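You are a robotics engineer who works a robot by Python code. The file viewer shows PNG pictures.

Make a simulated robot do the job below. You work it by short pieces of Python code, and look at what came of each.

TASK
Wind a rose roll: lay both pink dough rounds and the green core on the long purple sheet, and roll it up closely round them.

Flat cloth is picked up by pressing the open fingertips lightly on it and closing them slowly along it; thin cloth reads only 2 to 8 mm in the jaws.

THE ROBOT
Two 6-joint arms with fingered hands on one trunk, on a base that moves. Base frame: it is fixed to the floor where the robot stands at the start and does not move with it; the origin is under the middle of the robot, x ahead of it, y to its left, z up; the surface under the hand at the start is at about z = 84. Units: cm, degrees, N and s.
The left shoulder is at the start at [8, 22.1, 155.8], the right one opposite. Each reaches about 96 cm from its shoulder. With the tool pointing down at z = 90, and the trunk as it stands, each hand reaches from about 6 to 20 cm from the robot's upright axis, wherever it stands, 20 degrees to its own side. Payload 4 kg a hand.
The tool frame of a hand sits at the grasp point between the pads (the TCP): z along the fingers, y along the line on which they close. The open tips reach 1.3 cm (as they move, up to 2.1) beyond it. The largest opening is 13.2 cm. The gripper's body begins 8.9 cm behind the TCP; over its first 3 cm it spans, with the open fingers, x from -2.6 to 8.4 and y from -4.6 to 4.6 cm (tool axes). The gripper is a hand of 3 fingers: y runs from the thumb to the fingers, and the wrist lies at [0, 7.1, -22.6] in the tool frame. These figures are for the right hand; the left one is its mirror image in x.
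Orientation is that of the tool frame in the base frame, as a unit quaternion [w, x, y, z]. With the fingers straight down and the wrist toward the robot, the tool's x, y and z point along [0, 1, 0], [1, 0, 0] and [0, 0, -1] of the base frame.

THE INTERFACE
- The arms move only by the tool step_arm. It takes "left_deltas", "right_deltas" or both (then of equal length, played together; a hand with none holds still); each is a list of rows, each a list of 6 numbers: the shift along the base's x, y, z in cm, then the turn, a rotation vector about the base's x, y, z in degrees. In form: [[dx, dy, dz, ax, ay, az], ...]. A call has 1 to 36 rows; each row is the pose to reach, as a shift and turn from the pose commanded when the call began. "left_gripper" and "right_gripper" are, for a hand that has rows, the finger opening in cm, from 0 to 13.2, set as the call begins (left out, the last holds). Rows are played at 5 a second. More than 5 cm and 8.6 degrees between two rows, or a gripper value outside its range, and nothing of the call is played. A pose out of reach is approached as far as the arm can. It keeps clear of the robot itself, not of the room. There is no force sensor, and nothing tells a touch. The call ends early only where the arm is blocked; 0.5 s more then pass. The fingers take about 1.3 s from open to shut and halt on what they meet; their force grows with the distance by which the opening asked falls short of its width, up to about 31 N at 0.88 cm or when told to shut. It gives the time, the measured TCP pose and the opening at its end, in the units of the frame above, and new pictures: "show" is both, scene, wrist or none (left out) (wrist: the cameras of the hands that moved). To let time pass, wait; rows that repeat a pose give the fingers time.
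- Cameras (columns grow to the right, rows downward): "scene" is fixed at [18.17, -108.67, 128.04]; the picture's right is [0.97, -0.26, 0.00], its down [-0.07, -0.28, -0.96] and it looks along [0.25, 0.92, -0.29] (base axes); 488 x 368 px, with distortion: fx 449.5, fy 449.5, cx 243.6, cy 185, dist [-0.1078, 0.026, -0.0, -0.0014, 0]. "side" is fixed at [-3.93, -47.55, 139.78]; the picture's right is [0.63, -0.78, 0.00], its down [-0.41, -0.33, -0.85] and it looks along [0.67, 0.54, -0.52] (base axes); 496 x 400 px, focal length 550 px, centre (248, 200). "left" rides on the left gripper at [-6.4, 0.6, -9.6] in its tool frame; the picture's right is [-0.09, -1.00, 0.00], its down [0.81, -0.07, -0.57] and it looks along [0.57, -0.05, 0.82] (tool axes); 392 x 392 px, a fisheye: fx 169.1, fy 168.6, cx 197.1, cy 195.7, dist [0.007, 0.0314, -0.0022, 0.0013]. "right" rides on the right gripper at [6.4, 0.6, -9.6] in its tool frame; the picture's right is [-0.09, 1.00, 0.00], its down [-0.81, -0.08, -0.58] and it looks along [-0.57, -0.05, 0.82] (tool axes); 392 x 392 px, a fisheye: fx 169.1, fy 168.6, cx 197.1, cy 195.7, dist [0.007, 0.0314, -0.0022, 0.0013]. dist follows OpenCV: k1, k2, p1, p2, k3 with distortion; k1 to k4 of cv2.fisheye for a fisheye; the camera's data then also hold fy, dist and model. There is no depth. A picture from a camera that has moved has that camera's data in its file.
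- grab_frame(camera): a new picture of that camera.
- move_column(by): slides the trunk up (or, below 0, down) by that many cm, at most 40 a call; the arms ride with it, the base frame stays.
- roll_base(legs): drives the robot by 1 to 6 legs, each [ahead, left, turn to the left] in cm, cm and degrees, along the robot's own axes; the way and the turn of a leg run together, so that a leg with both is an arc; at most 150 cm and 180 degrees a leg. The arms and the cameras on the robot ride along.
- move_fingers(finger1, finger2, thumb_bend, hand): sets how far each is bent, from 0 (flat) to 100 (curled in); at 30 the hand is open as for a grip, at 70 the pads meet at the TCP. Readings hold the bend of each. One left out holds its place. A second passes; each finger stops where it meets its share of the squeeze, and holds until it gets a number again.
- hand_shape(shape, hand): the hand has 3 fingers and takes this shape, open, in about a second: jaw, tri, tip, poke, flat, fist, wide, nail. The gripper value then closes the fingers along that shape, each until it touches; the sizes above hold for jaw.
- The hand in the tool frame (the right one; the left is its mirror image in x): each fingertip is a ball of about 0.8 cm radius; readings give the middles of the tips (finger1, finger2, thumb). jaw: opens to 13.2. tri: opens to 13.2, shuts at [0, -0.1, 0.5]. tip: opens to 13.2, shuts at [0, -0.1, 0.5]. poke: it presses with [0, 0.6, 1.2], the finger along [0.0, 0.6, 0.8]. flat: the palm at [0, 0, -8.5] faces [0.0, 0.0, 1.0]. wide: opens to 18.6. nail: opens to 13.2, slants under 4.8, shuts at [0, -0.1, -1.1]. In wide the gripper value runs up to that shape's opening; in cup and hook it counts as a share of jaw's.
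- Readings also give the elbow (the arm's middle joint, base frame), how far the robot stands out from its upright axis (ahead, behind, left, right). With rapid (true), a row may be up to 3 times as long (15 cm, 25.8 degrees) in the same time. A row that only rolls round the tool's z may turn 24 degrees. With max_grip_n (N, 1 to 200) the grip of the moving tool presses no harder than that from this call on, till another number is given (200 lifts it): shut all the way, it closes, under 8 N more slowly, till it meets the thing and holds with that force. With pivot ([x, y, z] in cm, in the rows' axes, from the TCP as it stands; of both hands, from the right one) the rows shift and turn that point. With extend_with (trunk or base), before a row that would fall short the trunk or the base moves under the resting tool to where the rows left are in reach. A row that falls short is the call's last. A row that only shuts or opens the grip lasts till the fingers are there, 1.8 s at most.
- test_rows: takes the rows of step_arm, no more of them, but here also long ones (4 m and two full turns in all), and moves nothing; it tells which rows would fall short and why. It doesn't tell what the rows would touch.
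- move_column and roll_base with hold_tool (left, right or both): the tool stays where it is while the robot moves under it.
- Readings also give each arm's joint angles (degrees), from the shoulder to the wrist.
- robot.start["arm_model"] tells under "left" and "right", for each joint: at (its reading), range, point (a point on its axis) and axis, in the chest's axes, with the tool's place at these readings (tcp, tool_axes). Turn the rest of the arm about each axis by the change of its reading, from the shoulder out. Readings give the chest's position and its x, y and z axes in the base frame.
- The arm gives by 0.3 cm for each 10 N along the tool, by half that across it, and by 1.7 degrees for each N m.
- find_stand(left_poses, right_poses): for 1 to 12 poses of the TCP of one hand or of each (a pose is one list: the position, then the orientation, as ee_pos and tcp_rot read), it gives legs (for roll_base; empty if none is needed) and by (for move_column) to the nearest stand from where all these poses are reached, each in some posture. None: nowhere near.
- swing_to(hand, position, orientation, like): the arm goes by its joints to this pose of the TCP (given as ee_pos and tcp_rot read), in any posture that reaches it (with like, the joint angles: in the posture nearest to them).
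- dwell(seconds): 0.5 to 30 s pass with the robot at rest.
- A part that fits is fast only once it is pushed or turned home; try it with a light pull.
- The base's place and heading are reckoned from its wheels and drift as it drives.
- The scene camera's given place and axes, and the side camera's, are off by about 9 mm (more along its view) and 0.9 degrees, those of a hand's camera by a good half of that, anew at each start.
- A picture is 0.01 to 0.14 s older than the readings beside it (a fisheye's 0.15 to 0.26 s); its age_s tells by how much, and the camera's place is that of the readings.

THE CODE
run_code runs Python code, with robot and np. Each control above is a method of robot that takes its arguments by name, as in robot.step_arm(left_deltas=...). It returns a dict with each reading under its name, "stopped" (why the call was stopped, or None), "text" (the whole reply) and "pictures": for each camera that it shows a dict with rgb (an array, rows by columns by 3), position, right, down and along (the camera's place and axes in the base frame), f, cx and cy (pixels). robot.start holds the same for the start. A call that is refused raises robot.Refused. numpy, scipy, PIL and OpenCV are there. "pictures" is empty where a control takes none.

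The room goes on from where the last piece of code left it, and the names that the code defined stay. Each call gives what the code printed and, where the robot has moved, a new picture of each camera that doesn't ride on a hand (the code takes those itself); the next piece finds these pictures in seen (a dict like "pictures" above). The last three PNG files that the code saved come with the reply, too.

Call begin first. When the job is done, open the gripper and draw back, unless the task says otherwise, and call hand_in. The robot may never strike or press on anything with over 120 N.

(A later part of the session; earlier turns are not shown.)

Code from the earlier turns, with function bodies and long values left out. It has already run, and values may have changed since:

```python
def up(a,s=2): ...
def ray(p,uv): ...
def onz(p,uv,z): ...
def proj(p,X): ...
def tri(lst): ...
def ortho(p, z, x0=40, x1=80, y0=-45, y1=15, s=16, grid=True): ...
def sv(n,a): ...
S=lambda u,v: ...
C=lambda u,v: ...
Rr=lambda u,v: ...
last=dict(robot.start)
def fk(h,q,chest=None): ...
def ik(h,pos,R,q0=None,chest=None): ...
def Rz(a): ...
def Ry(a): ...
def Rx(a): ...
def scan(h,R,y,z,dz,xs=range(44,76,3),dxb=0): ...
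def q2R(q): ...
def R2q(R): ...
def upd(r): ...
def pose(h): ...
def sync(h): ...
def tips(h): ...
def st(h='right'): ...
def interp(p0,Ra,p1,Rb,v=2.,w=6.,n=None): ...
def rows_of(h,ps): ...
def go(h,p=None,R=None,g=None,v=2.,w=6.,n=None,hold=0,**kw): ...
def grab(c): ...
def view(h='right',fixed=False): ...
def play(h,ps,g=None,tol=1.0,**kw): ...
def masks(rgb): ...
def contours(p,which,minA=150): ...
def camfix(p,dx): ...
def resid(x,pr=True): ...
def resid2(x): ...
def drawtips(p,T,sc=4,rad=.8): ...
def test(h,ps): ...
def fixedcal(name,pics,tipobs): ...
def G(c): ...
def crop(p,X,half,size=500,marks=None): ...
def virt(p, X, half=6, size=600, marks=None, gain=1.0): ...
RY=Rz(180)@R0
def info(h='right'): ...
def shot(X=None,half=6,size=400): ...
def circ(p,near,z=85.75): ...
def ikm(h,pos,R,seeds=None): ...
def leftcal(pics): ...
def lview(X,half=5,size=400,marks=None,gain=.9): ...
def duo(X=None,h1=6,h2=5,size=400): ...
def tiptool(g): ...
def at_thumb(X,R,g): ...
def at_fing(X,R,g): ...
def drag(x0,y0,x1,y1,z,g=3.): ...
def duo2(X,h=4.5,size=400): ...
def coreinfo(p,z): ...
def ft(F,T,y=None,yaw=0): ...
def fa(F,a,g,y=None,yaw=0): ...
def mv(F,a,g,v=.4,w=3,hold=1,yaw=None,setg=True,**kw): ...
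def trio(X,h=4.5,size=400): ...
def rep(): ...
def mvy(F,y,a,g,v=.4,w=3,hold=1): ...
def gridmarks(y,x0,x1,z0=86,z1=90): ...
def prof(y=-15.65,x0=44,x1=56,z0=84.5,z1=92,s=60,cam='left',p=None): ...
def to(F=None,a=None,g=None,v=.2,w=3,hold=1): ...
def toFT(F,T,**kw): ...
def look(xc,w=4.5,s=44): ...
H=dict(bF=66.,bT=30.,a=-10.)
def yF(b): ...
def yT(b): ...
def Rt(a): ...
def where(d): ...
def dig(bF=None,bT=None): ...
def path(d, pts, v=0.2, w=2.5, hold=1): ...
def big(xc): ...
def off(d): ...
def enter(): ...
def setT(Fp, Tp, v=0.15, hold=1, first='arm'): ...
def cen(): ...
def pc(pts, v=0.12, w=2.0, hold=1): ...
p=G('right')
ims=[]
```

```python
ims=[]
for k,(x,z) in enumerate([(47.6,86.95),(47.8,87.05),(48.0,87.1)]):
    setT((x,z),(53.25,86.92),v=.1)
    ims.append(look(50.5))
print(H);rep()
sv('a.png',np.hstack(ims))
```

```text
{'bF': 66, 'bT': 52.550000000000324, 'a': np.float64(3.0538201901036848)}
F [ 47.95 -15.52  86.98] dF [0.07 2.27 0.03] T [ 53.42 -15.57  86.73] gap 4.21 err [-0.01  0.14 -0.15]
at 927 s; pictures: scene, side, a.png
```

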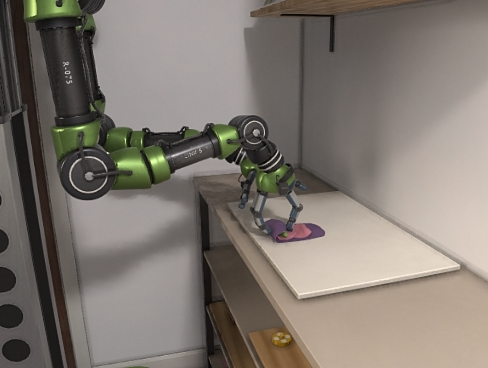

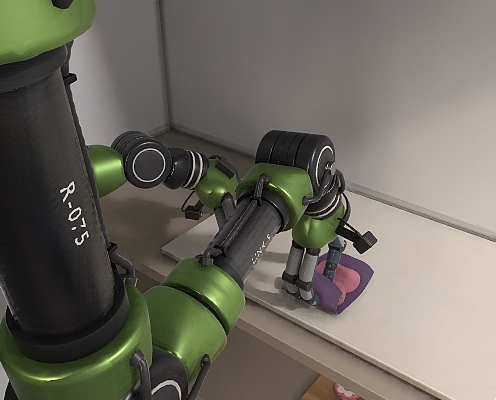

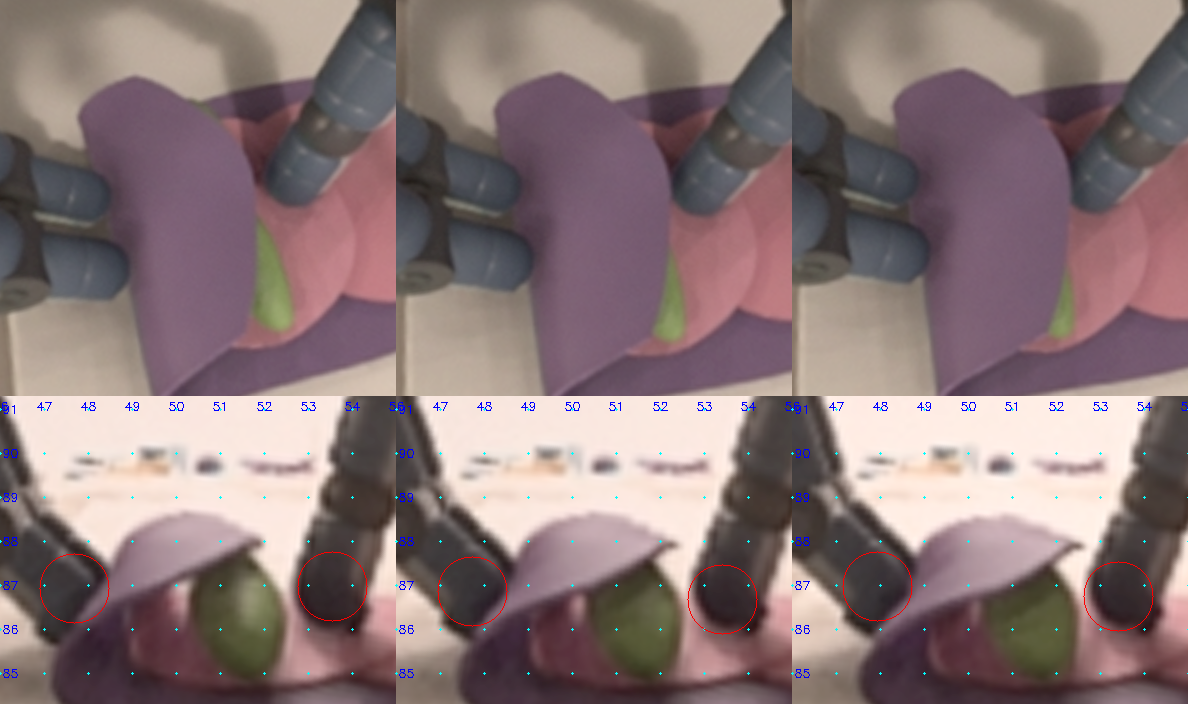

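```python
ims=[]
setT((48.2,87.1),(53.3,86.95),v=.1)
setT((48.2,87.1),(53.3,87.3),v=.1)
dig(bT=45)
path('F',[(48.3,87.05,-12),(48.45,87.05,-24)],v=.1,w=2.5)
ims.append(look(51));rep()
sv('a.png',np.hstack(ims)); sv('b.png',big(51))
```

```text
F [ 48.29 -15.5   86.89] dF [0.05 2.27 0.05] T [ 54.24 -15.46  89.59] gap 5.06 err [-0.09  0.16 -0.18]
at 934 s; pictures: scene, side, a.png, b.png
```

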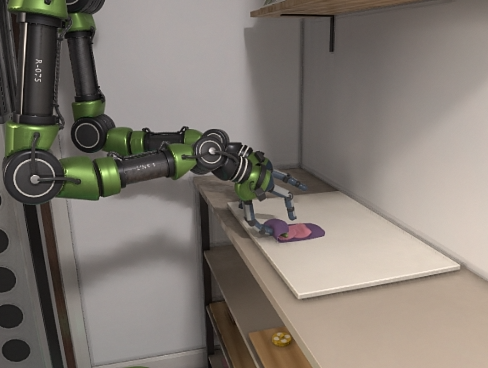

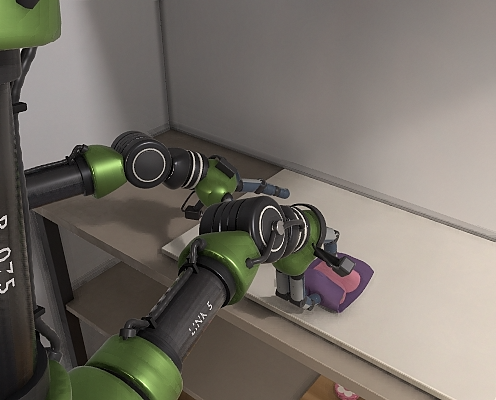

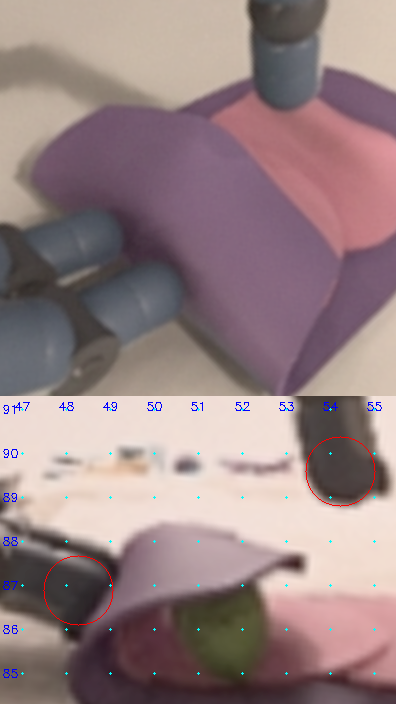

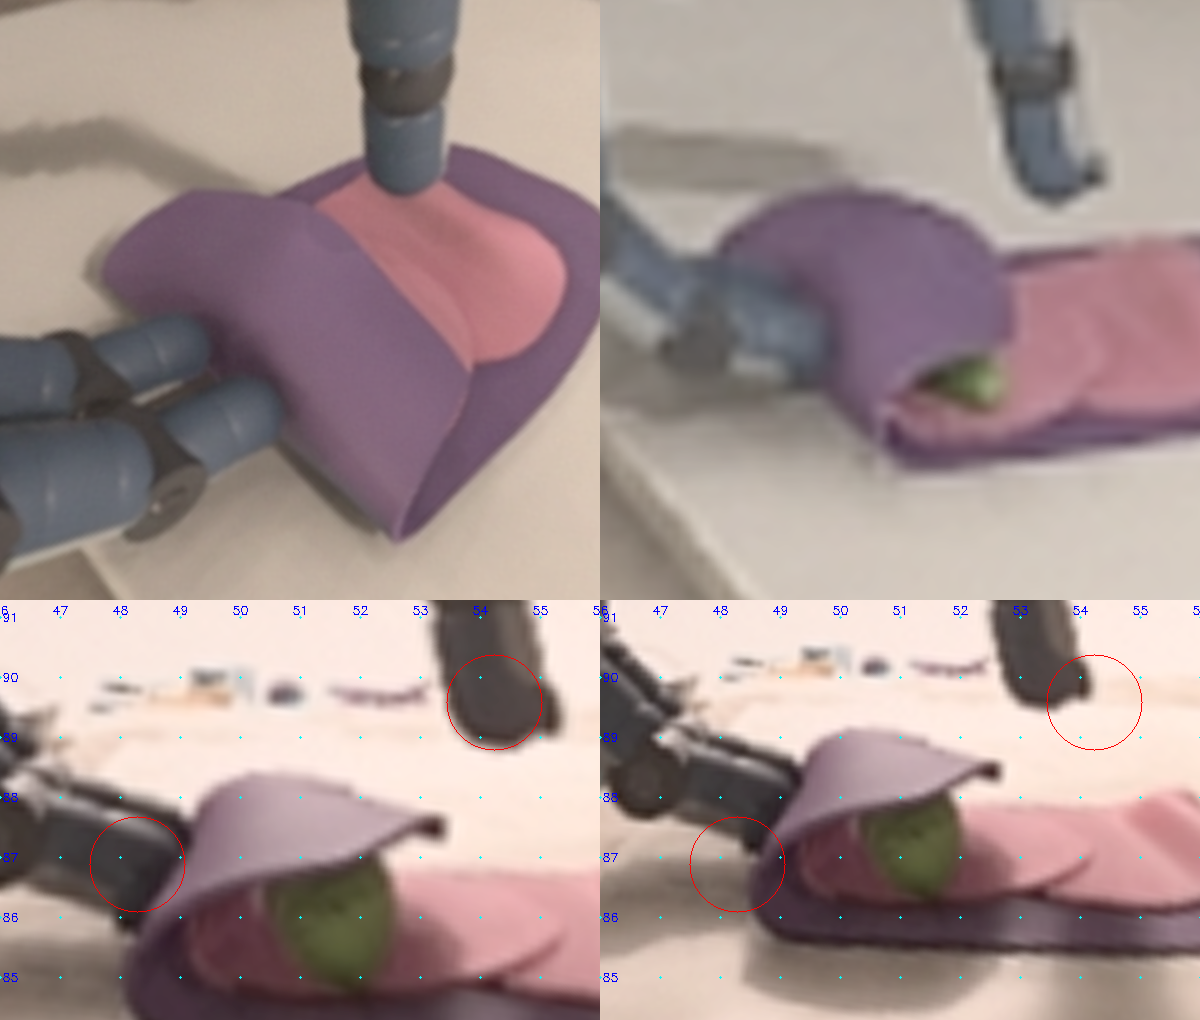

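```python
ims=[]
path('F',[(49.0,87.1,-24)],v=.08)
ims.append(look(51.5));rep()
setT((49.0,87.05),(53.2,89.2),v=.1)
setT((49.0,87.0),(53.1,88.4),v=.1)
ims.append(look(51.5));rep()
setT((49.0,87.0),(52.95,87.95),v=.1)
ims.append(look(51.5));rep();print(H)
sv('a.png',np.hstack(ims))
```

```text
F [ 48.84 -15.5   87.06] dF [0.05 2.27 0.05] T [ 54.79 -15.46  89.76] gap 5.06 err [-0.09  0.16 -0.06]
F [ 48.9  -15.59  86.9 ] dF [0.05 2.27 0.05] T [ 53.03 -15.56  88.28] gap 3.06 err [-0.03  0.08 -0.12]
F [ 48.85 -15.59  86.78] dF [0.05 2.27 0.05] T [ 53.01 -15.63  87.7 ] gap 2.91 err [-0.09  0.07 -0.24]
{'bF': 66, 'bT': 59.85000000000042, 'a': np.float64(-12.11274938862653)}
at 944 s; pictures: scene, side, a.png
```

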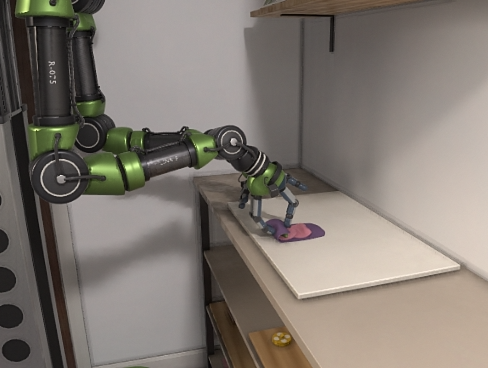

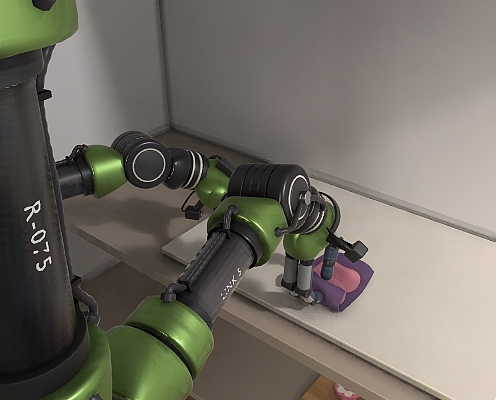

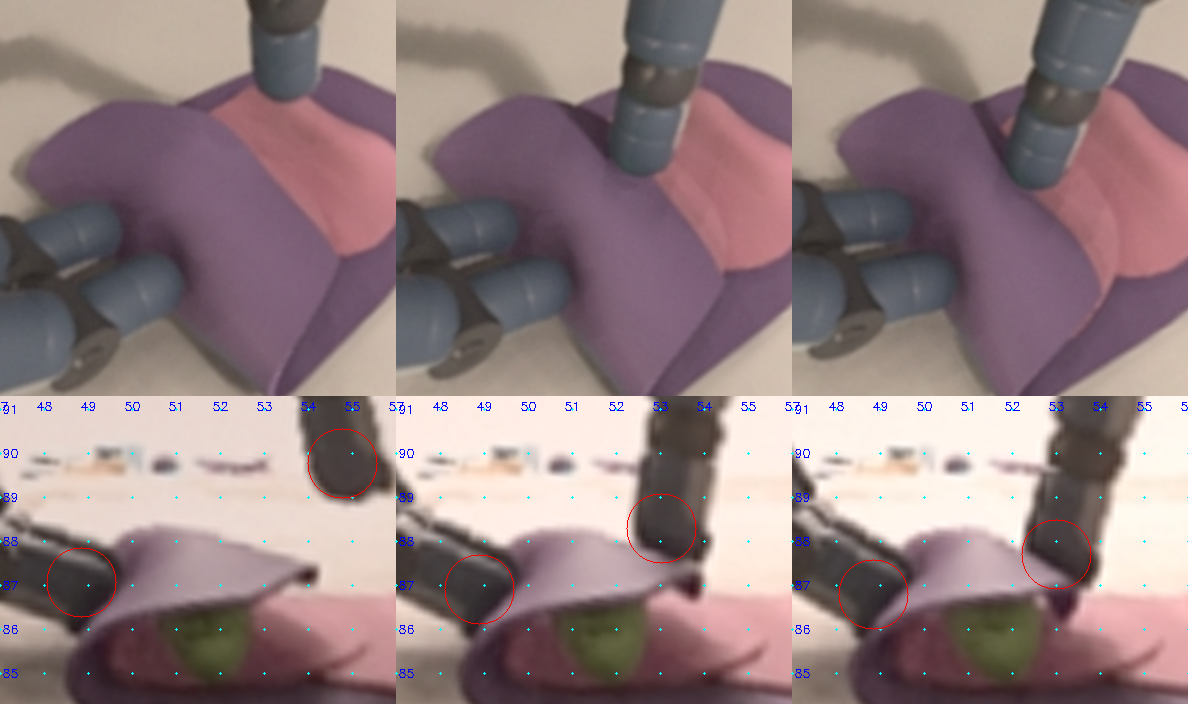

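```python
def look2(xc,w=3.5,s=56):
    robot.dwell(seconds=.5)
    a=prof(x0=xc-w,x1=xc+w,z0=84.5,z1=89.8,s=s)
    n=a.shape[1]
    b=shot(np.array([xc,-15.6,87.3]),5.5,n)
    c=virt(G('scene'),(xc,-17.6,87.0),4.5,n,gain=1.5)['rgb'][int(n*.15):int(n*.85)]
    return np.vstack([b,a,c])
ims=[]
setT((49.0,87.0),(52.8,87.5),v=.08)
ims.append(look2(51.3));rep();print(H)
path('F',[(48.6,86.9,H['a'])],v=.06)
ims.append(look2(51.3));rep()
sv('a.png',np.hstack(ims))
```

```text
F [ 48.88 -15.51  86.92] dF [0.05 2.27 0.04] T [ 52.73 -15.48  87.4 ] gap 2.56 err [-0.07  0.16 -0.11]
{'bF': 66, 'bT': 61.25000000000044, 'a': np.float64(-6.0012479958301155)}
F [ 48.58 -15.58  86.74] dF [0.05 2.27 0.04] T [ 52.43 -15.55  87.22] gap 2.56 err [ 0.03  0.09 -0.19]
at 949 s; pictures: scene, side, a.png
```

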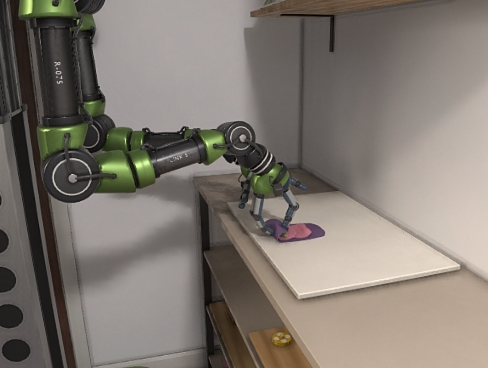

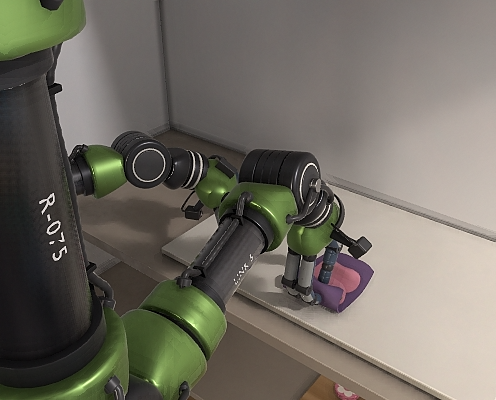

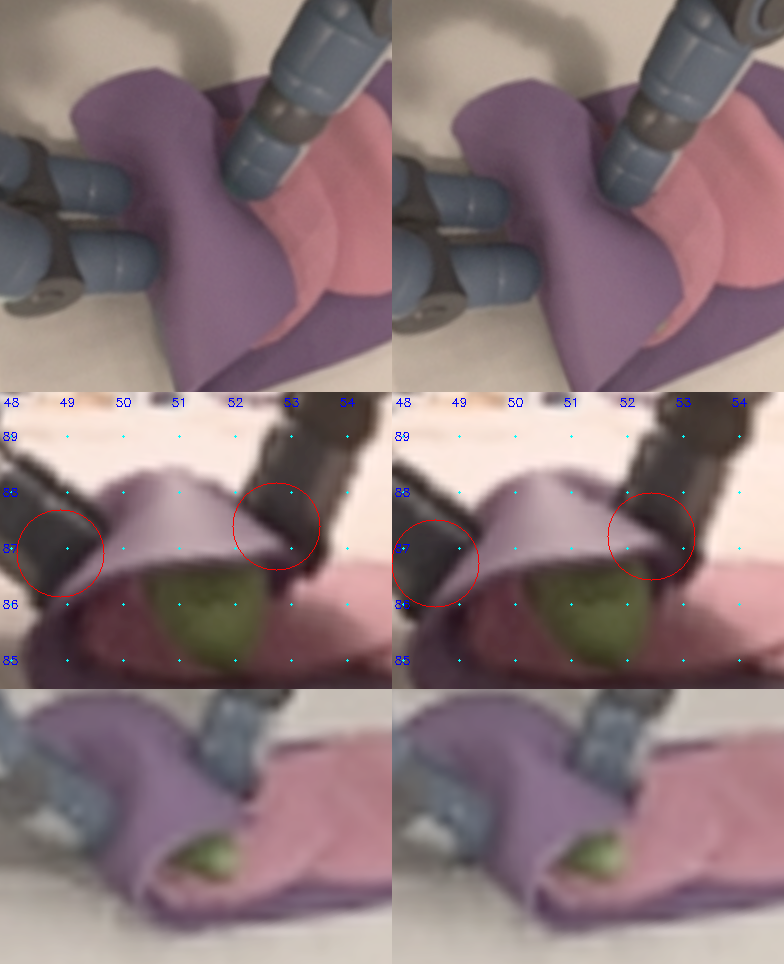

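```python
ims=[]
setT((48.25,86.9),(52.05,87.7),v=.06)
ims.append(look2(51.));rep();print(H)
setT((47.9,86.9),(51.7,87.75),v=.06)
ims.append(look2(51.));rep()
sv('a.png',np.hstack(ims))
```

```text
F [ 48.09 -15.53  86.92] dF [0.06 2.27 0.04] T [ 51.9  -15.52  87.66] gap 2.56 err [-0.1   0.13 -0.01]
{'bF': 66, 'bT': 61.25000000000044, 'a': np.float64(-10.412926322820201)}
F [ 47.7  -15.56  86.82] dF [0.05 2.27 0.03] T [ 51.64 -15.55  87.65] gap 2.68 err [-0.15  0.11 -0.11]
at 954 s; pictures: scene, side, a.png
```

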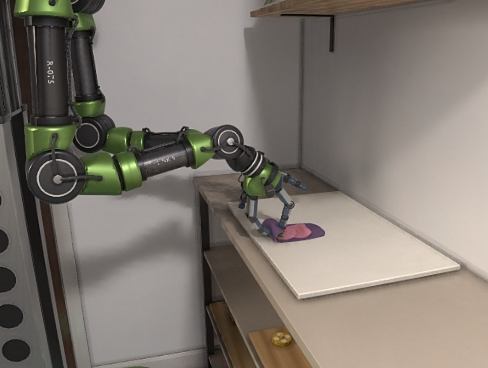

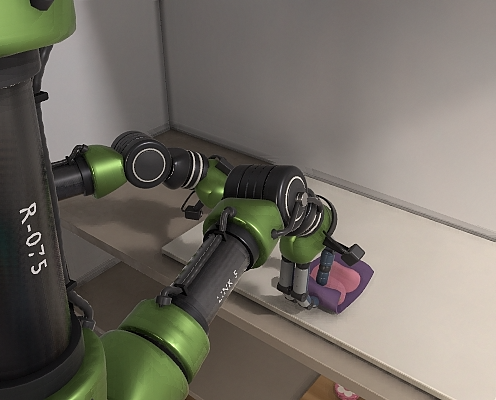

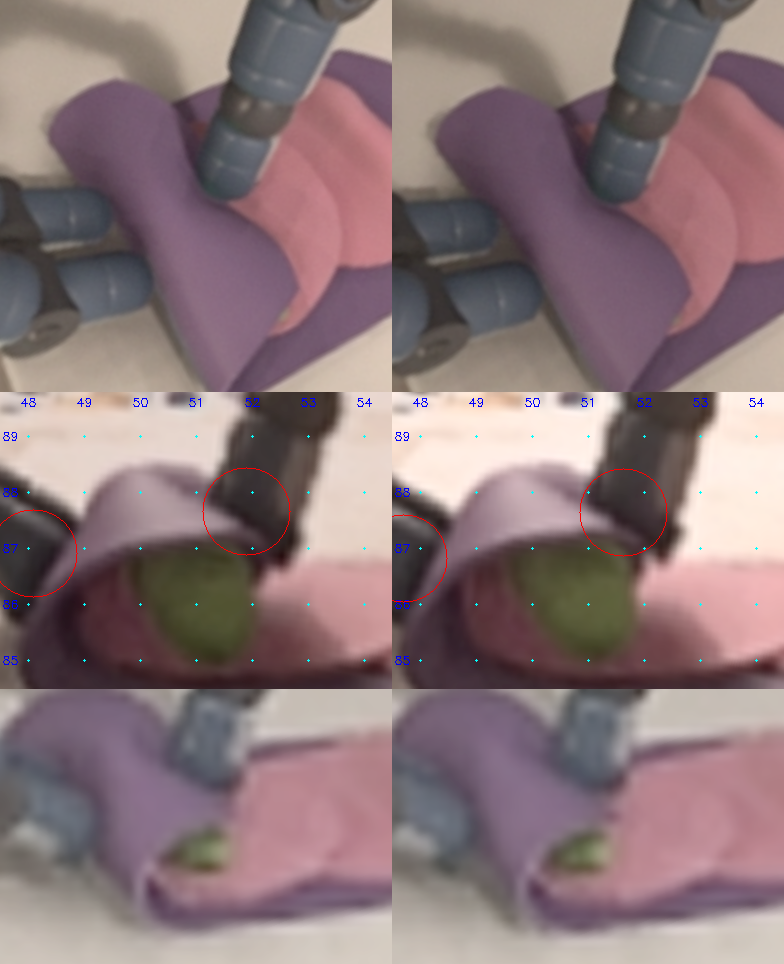

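```python
ims=[]
setT((48.2,86.85),(51.9,87.55),v=.06)
ims.append(look2(51.));rep();print(H)
setT((48.3,86.9),(52.05,87.25),v=.06)
ims.append(look2(51.));rep();print(H)
sv('a.png',np.hstack(ims)); sv('b.png',big(51))
```

```text
F [ 48.1  -15.6   86.66] dF [0.05 2.27 0.04] T [ 52.07 -15.6   87.35] gap 2.62 err [-0.04  0.06 -0.22]
{'bF': 66, 'bT': 61.650000000000446, 'a': np.float64(-9.192578646239024)}
F [ 48.18 -15.61  86.85] dF [0.06 2.27 0.04] T [ 52.2  -15.61  87.18] gap 2.6 err [-0.07  0.05 -0.08]
{'bF': 66, 'bT': 61.650000000000446, 'a': np.float64(-3.811614505107405)}
at 960 s; pictures: scene, side, a.png, b.png
```

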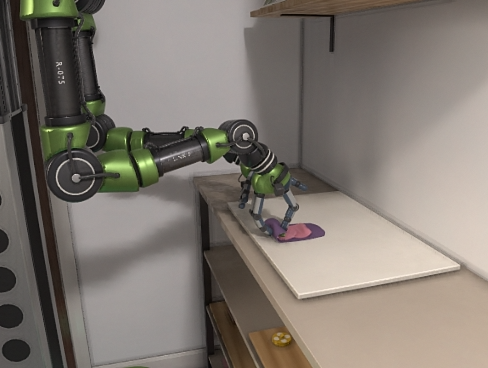

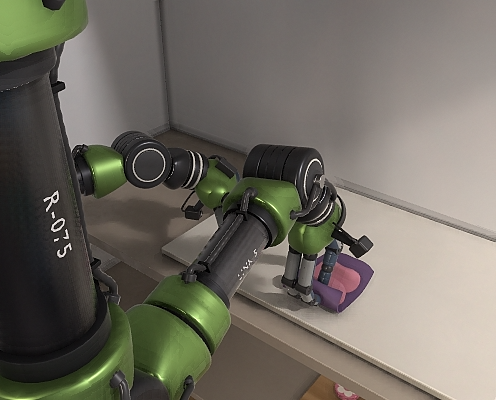

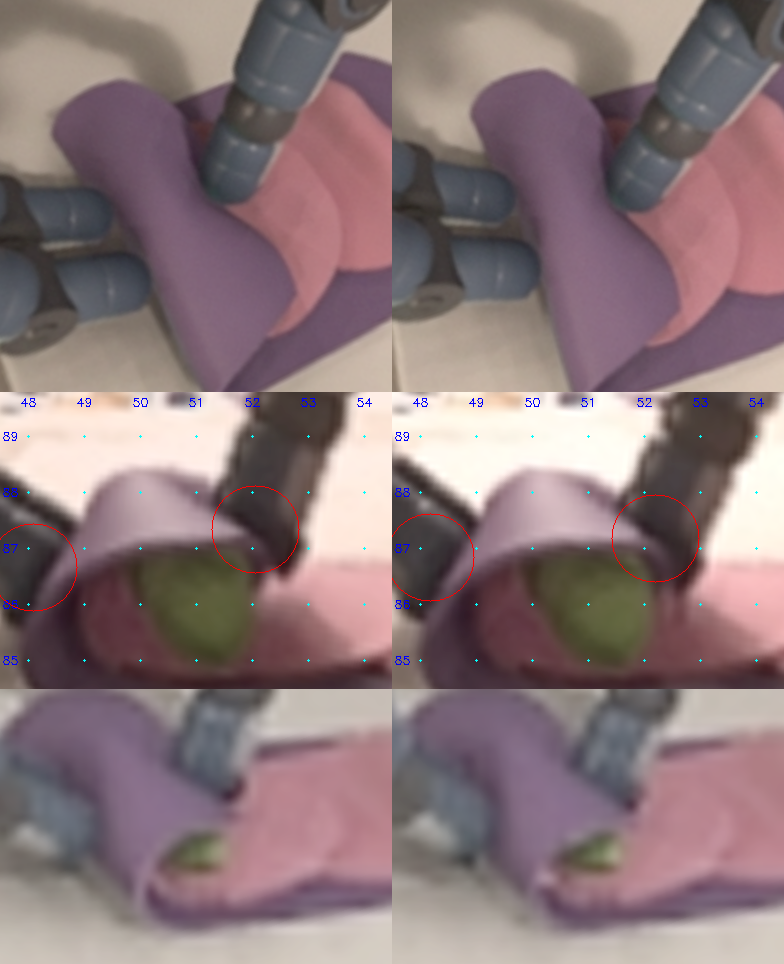

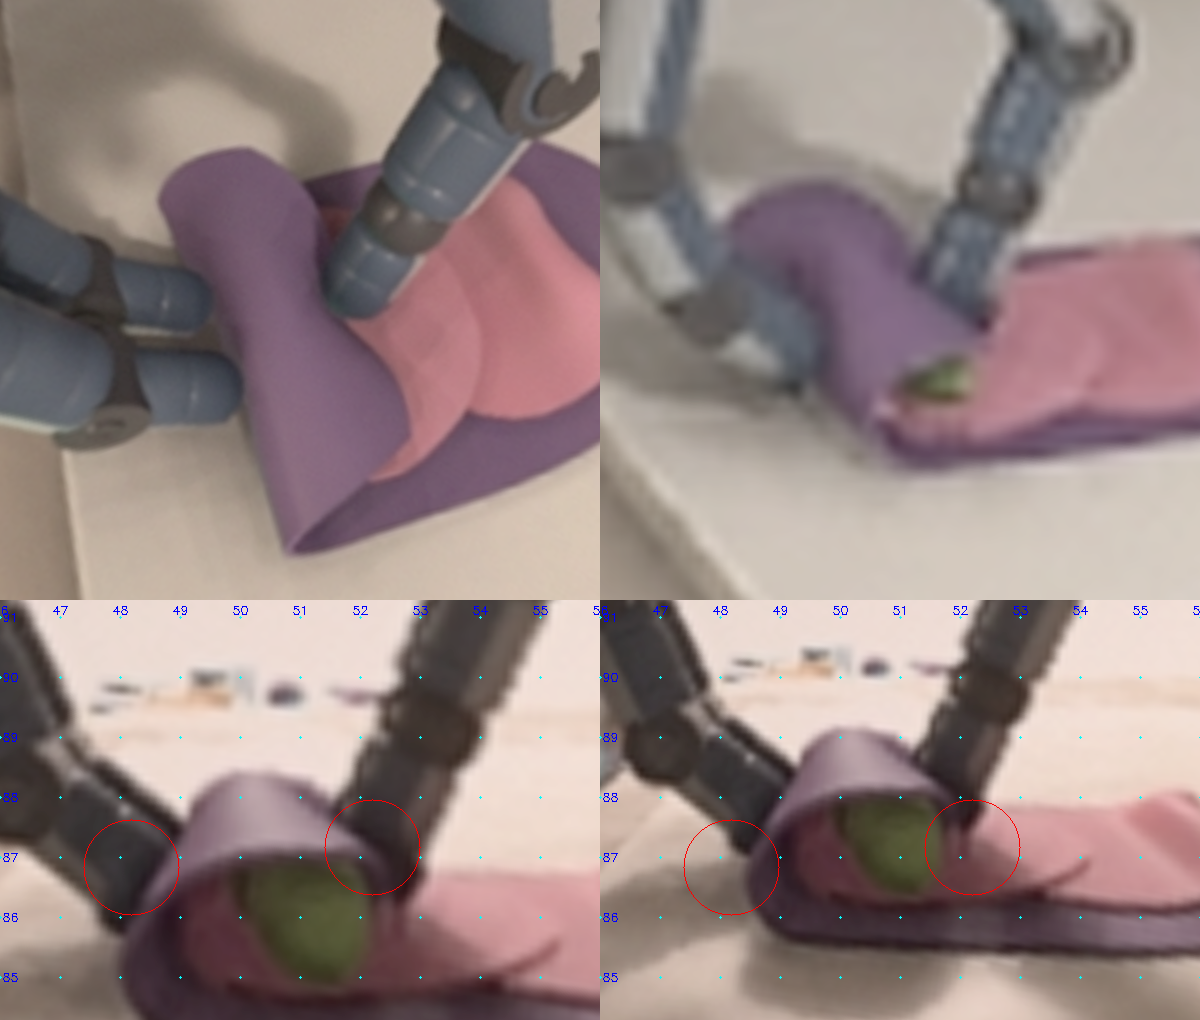

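```python
RL4=Rz(14)@Rx(-55)@RY
print(test('left',[((61,-4,90.4),RL4)]))
go('left',(61,-4,90.4),RL4,v=1,hold=2)
robot.dwell(seconds=.5)
pl=G('left');print(pl['position'])
sv('a.png',np.hstack([prof(x0=47,x1=55,z0=84,z1=90,s=90,p=pl),virt(pl,(51.5,-15.6,86.7),7,540,gain=1.3)['rgb']]))
```

```text
every row is in reach
left fingertips at the last pose, as now bent (base frame): [[50.6, -4.9, 90.1], [51.0, -6.2, 92.0], [70.4, -0.6, 91.1]]
[57.47  6.6  91.73]
at 962 s; pictures: scene, side, a.png
```

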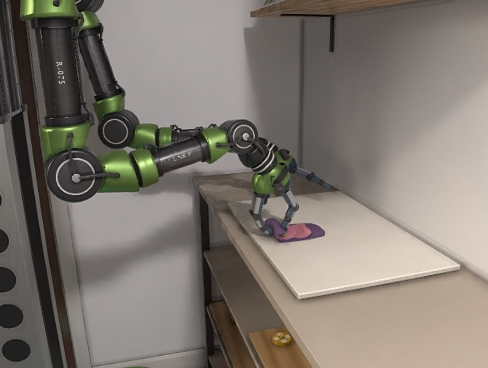

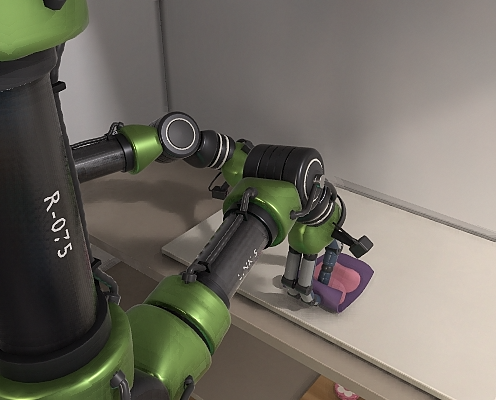

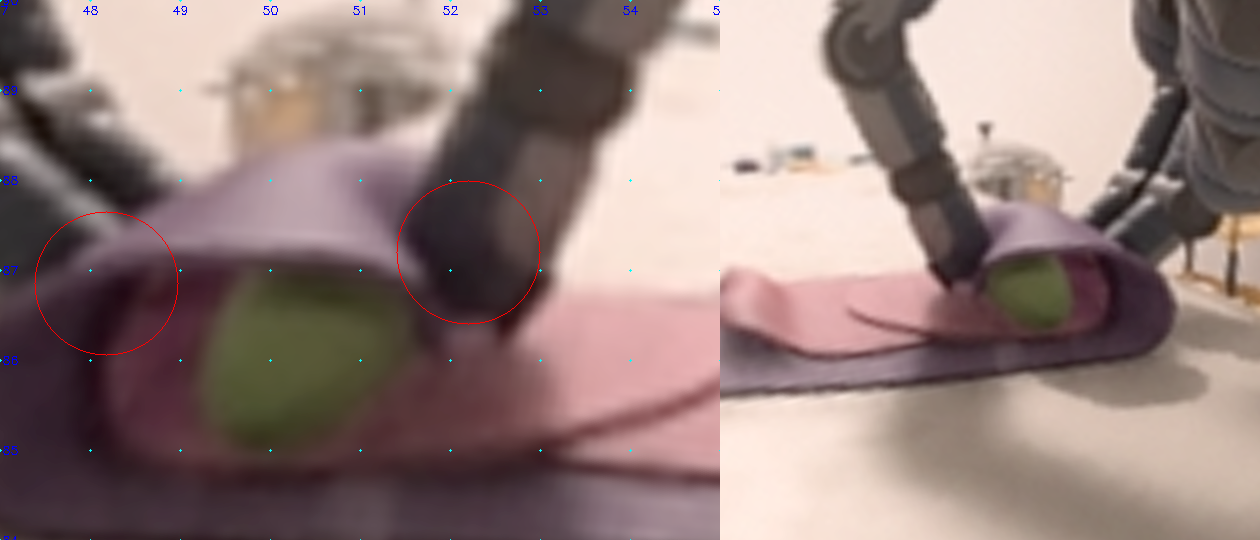

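```python
def look3(xc,w=3.5,s=56):
    robot.dwell(seconds=.5)
    a=prof(x0=xc-w-.5,x1=xc+w-.5,z0=84.5,z1=89.8,s=s)
    n=a.shape[1]
    b=shot(np.array([xc,-15.6,87.3]),5.5,n)
    c=virt(G('scene'),(xc,-17.6,87.0),4.5,n,gain=1.5)['rgb'][int(n*.15):int(n*.85)]
    return np.vstack([b,a,c])
ims=[]
print(where('T'),where('F'),H)
path('T',[(52.35,87.2,3)],v=.05,w=1)
ims.append(look3(51.3));rep()
path('T',[(52.7,87.2,10)],v=.05,w=1)
ims.append(look3(51.3));rep()
sv('a.png',np.hstack(ims))
```

```text
[ 52.05 -15.65  87.25] [ 48.3  -15.65  86.9 ] {'bF': 66, 'bT': 61.650000000000446, 'a': np.float64(-3.811614505107405)}
F [ 48.59 -15.52  87.25] dF [0.06 2.27 0.02] T [ 52.61 -15.51  87.09] gap 2.6 err [ 0.05  0.15 -0.09]
F [ 48.83 -15.55  87.69] dF [0.06 2.27 0.02] T [ 52.7  -15.54  87.12] gap 2.55 err [-0.1   0.12 -0.11]
at 967 s; pictures: scene, side, a.png
```

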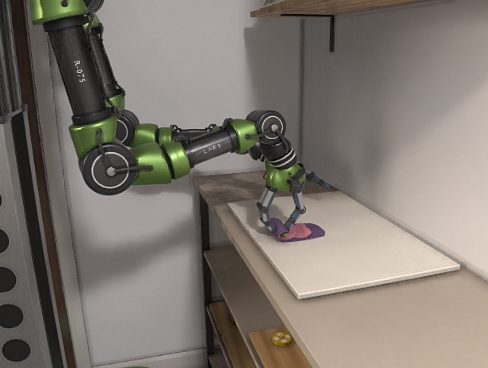

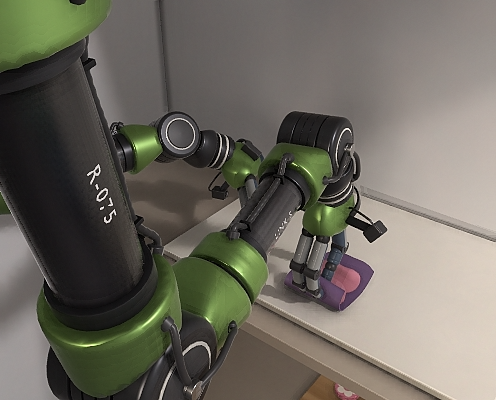

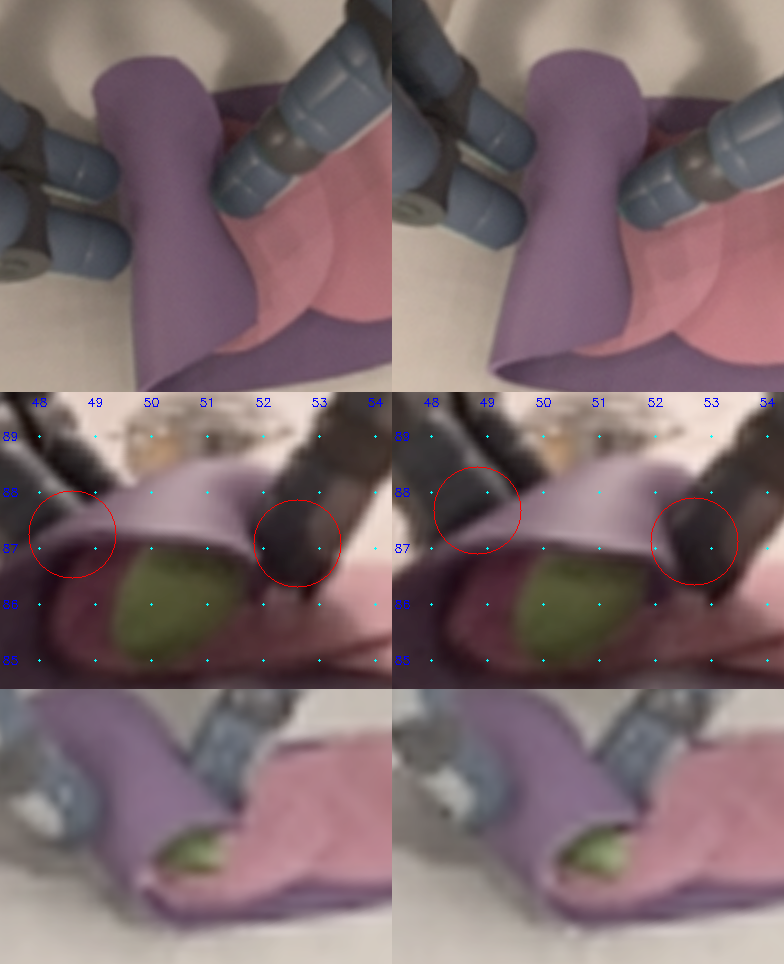

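```python
def look4(xc,w=3.,s=80):
    robot.dwell(seconds=.5)
    pl=G('left');pl=dict(pl);pl['rgb']=np.clip(255*(pl['rgb']/255.)**.75,0,255).astype(np.uint8)
    a=prof(x0=xc-w-.3,x1=xc+w-.3,z0=84.7,z1=89.5,s=s,p=pl)
    n=a.shape[1]
    b=shot(np.array([xc,-15.6,87.3]),6,n)
    c=virt(G('scene'),(xc,-17.6,87.0),4.5,n,gain=1.5)['rgb'][int(n*.2):int(n*.8)]
    return np.vstack([b,a,c])
ims=[]
path('T',[(53.05,87.2,11)],v=.05,w=1)
ims.append(look4(51.6));rep()
path('T',[(53.35,87.2,12)],v=.05,w=1)
ims.append(look4(51.6));rep()
sv('a.png',np.hstack(ims))
```

```text
F [ 49.29 -15.6   87.72] dF [0.06 2.27 0.01] T [ 53.14 -15.59  87.06] gap 2.55 err [-0.    0.06 -0.16]
F [ 49.54 -15.56  87.9 ] dF [0.08 2.27 0.02] T [ 53.39 -15.59  87.22] gap 2.55 err [-0.07  0.08 -0.02]
at 972 s; pictures: scene, side, a.png
```

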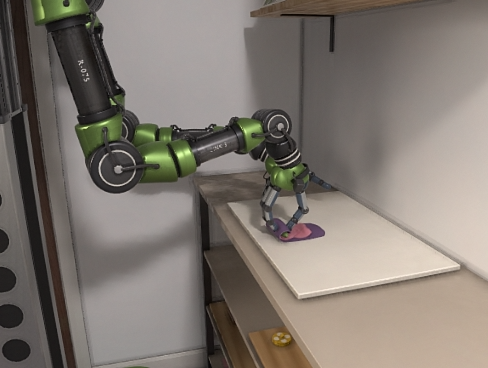

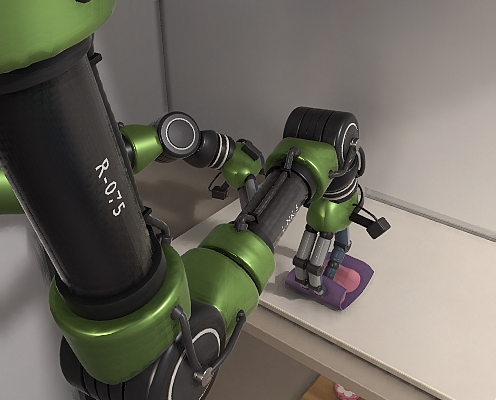

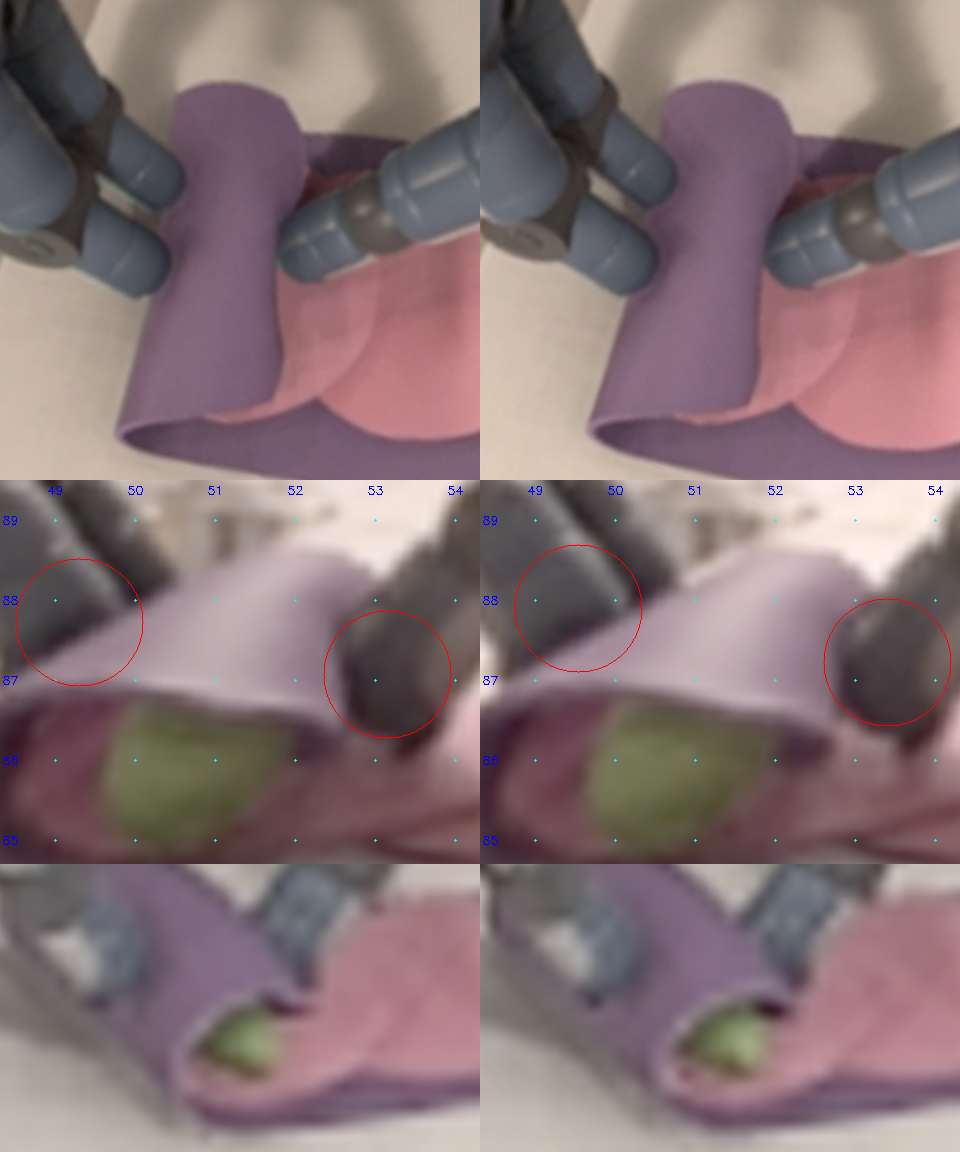

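```python
for rz,rx,P in [(12,-75,(55.3,-7,93.2)),(18,-72,(56,-7,92.8)),(20,-70,(56,-7,92.5)),(25,-72,(57,-7,92.8))]:
    R=Rz(rz)@Rx(rx)@RY;P=np.array(P)
    print(rz,rx,'cam',(P+R@np.array([-6.4,.6,-9.6])).round(1),'wrist',(P+R@np.array([0,7.1,-22.6])).round(1))
    print(test('left',[(P,R)]))
print(last['left_joint angles'])
```

```text
12 -75 cam [52.4  3.6 89.5] wrist [43.8 12.9 99. ]
left hand would fall short: row 1 (row 1: joint 6 at its end (1 is at the shoulder); short by 0.4 cm and 2.0 degrees; another posture of the arm reaches the last pose; with extend_with the robot looks for a place from which the rows are in reach)
left fingertips at the last pose, as now bent (base frame): [[44.9, -7.7, 92.3], [45.1, -8.3, 94.6], [64.8, -3.8, 93.5]]
18 -72 cam [52.   3.4 89.7] wrist [42.6 11.2 99.8]
every row is in reach
left fingertips at the last pose, as now bent (base frame): [[45.8, -8.7, 92.0], [46.0, -9.4, 94.3], [65.1, -2.8, 93.2]]
20 -70 cam [51.6  3.3 89.8] wrist [ 42.1  10.5 100.2]
every row is in reach
left fingertips at the last pose, as now bent (base frame): [[45.8, -9.1, 91.7], [46.1, -9.8, 94.0], [64.9, -2.5, 92.9]]
25 -72 cam [51.8  2.8 89.7] wrist [41.5  9.5 99.8]
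every row is in reach
left fingertips at the last pose, as now bent (base frame): [[47.0, -10.0, 92.0], [47.4, -10.6, 94.3], [65.5, -1.7, 93.2]]
[-13.5, 6.8, 0.0, 83.4, 30.1, -30.6, -148.0]
at 972 s; pictures: scene, side
```

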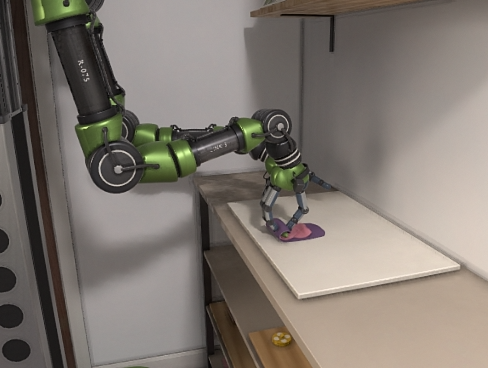

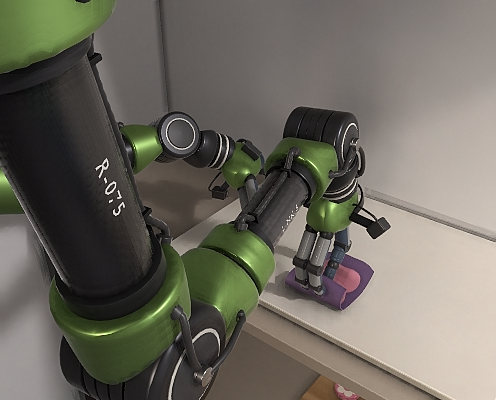

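```python
RL5=Rz(18)@Rx(-72)@RY
go('left',(57,-6.6,92.9),RL5,v=.8,w=3,hold=2)
robot.dwell(seconds=.5)
def bright(pl,g=.75):
    pl=dict(pl);pl['rgb']=np.clip(255*(pl['rgb']/255.)**g,0,255).astype(np.uint8);return pl
pl=G('left');print(pl['position'])
sv('a.png',np.hstack([prof(x0=48,x1=55,z0=84,z1=90,s=90,p=bright(pl)),virt(pl,(51.5,-15.6,86.7),9,540,gain=1.3)['rgb']]))
```

```text
[52.9   3.66 90.8 ]
at 974 s; pictures: scene, side, a.png
```

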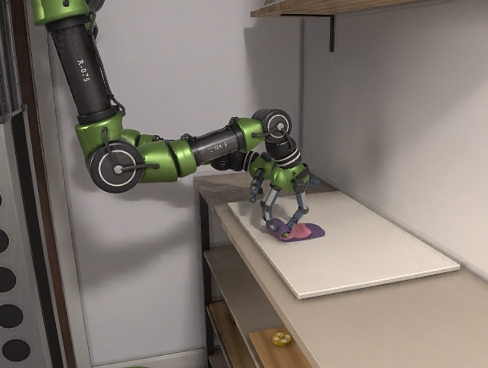

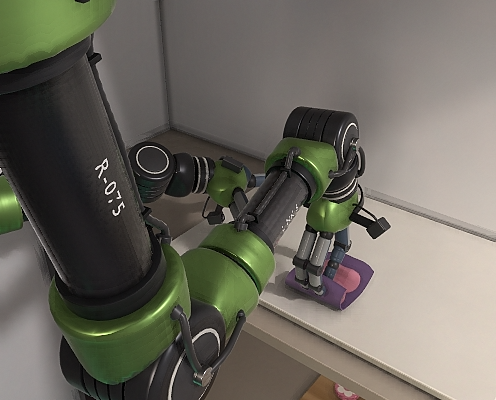

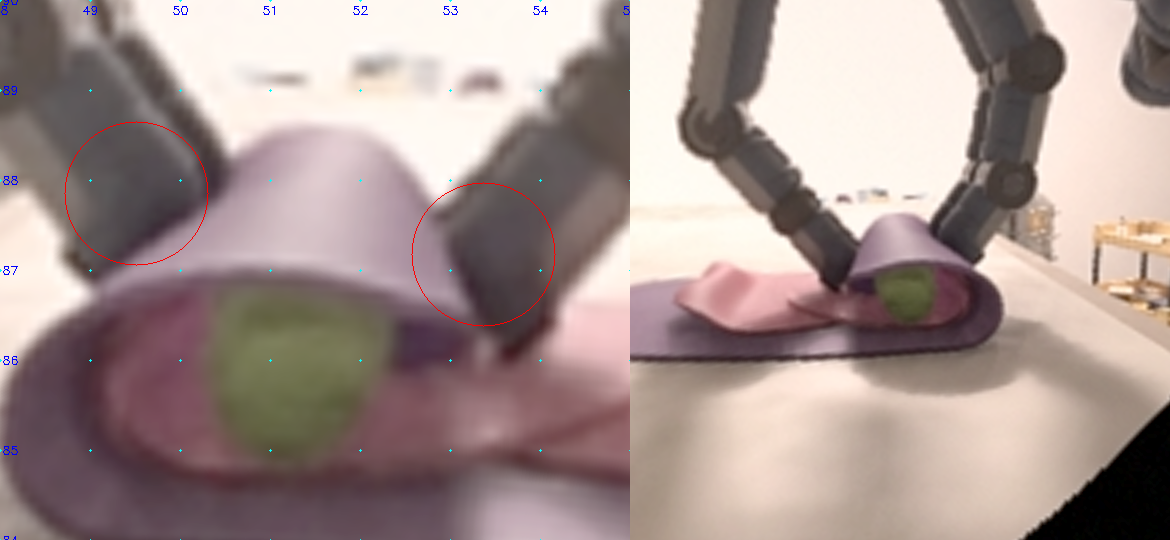

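```python
def look5(xc,w=3.,s=80):
    robot.dwell(seconds=.5)
    a=prof(x0=xc-w,x1=xc+w,z0=84.5,z1=89.5,s=s,p=bright(G('left')))
    n=a.shape[1]
    b=shot(np.array([xc,-15.6,87.3]),6,n)[int(n*.08):int(n*.98)]
    c=virt(G('scene'),(xc,-17.6,87.0),4.5,n,gain=1.5)['rgb'][int(n*.25):int(n*.8)]
    return np.vstack([b,a,c])
ims=[]
print(where('T'),where('F'),H)
path('T',[(53.75,87.4,9.5)],v=.1,w=1)
ims.append(look5(52));rep()
path('T',[(54.1,87.3,12.5)],v=.1,w=1)
ims.append(look5(52));rep()
sv('a.png',np.hstack(ims))
```

```text
[ 53.35 -15.65  87.2 ] [ 49.64 -15.63  87.89] {'bF': 66, 'bT': 61.650000000000446, 'a': 12}
F [ 49.84 -15.54  87.96] dF [0.07 2.27 0.01] T [ 53.71 -15.55  87.4 ] gap 2.55 err [-0.13  0.12 -0.02]
F [ 50.36 -15.7   87.88] dF [0.07 2.27 0.02] T [ 54.21 -15.71  87.15] gap 2.64 err [ 0.   -0.05 -0.18]
at 978 s; pictures: scene, side, a.png
```

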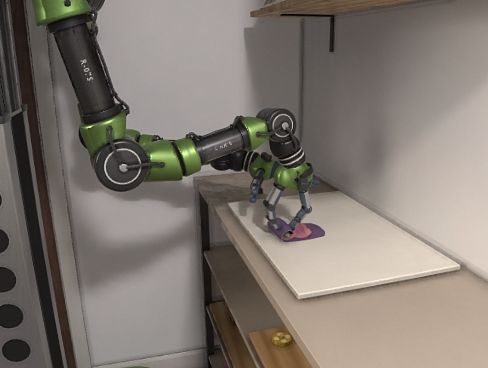

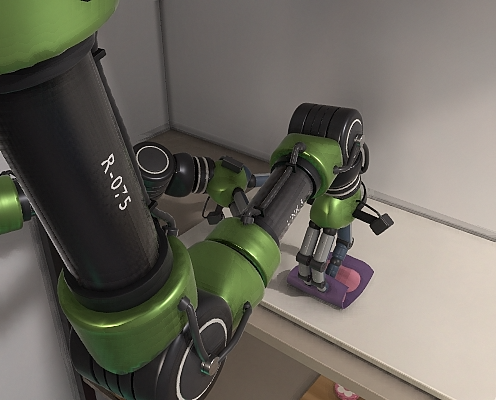

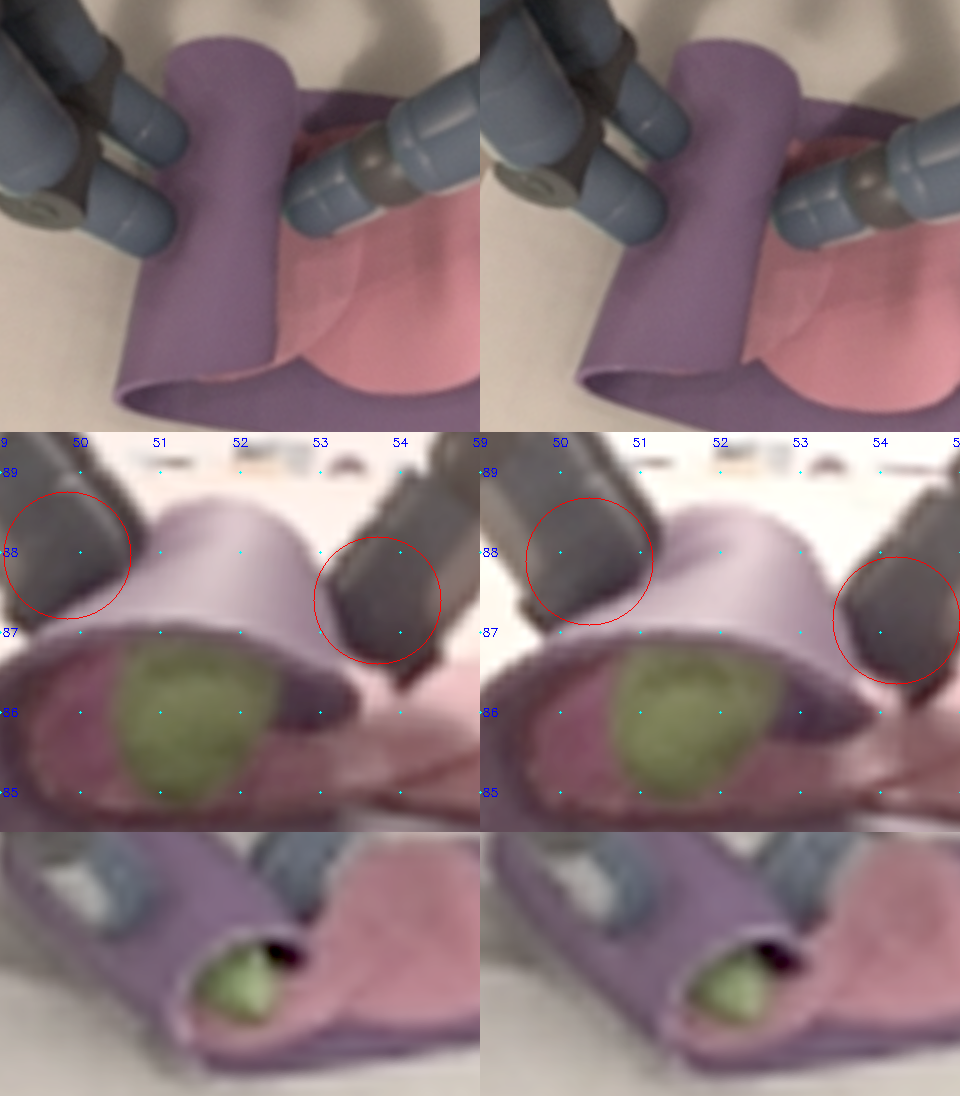

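```python
ims=[]
print(where('T'),where('F'),H)
for Fp in [(50.12,87.7),(49.9,87.4),(49.8,87.1)]:
    setT(Fp,(54.1,87.35),v=.1,first='arm',hold=0)
ims.append(look5(52));rep();print(H)
path('F',[(50.3,87.35,H['a']+3.5)],v=.1,w=1)
ims.append(look5(52));rep()
sv('a.png',np.hstack(ims))
```

```text
[ 54.1  -15.65  87.3 ] [ 50.4  -15.63  88.02] {'bF': 66, 'bT': 61.650000000000446, 'a': 12.5}
F [ 49.71 -15.43  87.06] dF [0.06 2.27 0.03] T [ 54.07 -15.37  87.24] gap 3.06 err [-0.04  0.24 -0.08]
{'bF': 66, 'bT': 58.350000000000406, 'a': np.float64(-1.9972793532095927)}
F [ 50.23 -15.53  87.25] dF [0.07 2.27 0.04] T [ 54.6  -15.49  87.16] gap 3.06 err [-0.02  0.13 -0.14]
at 987 s; pictures: scene, side, a.png
```

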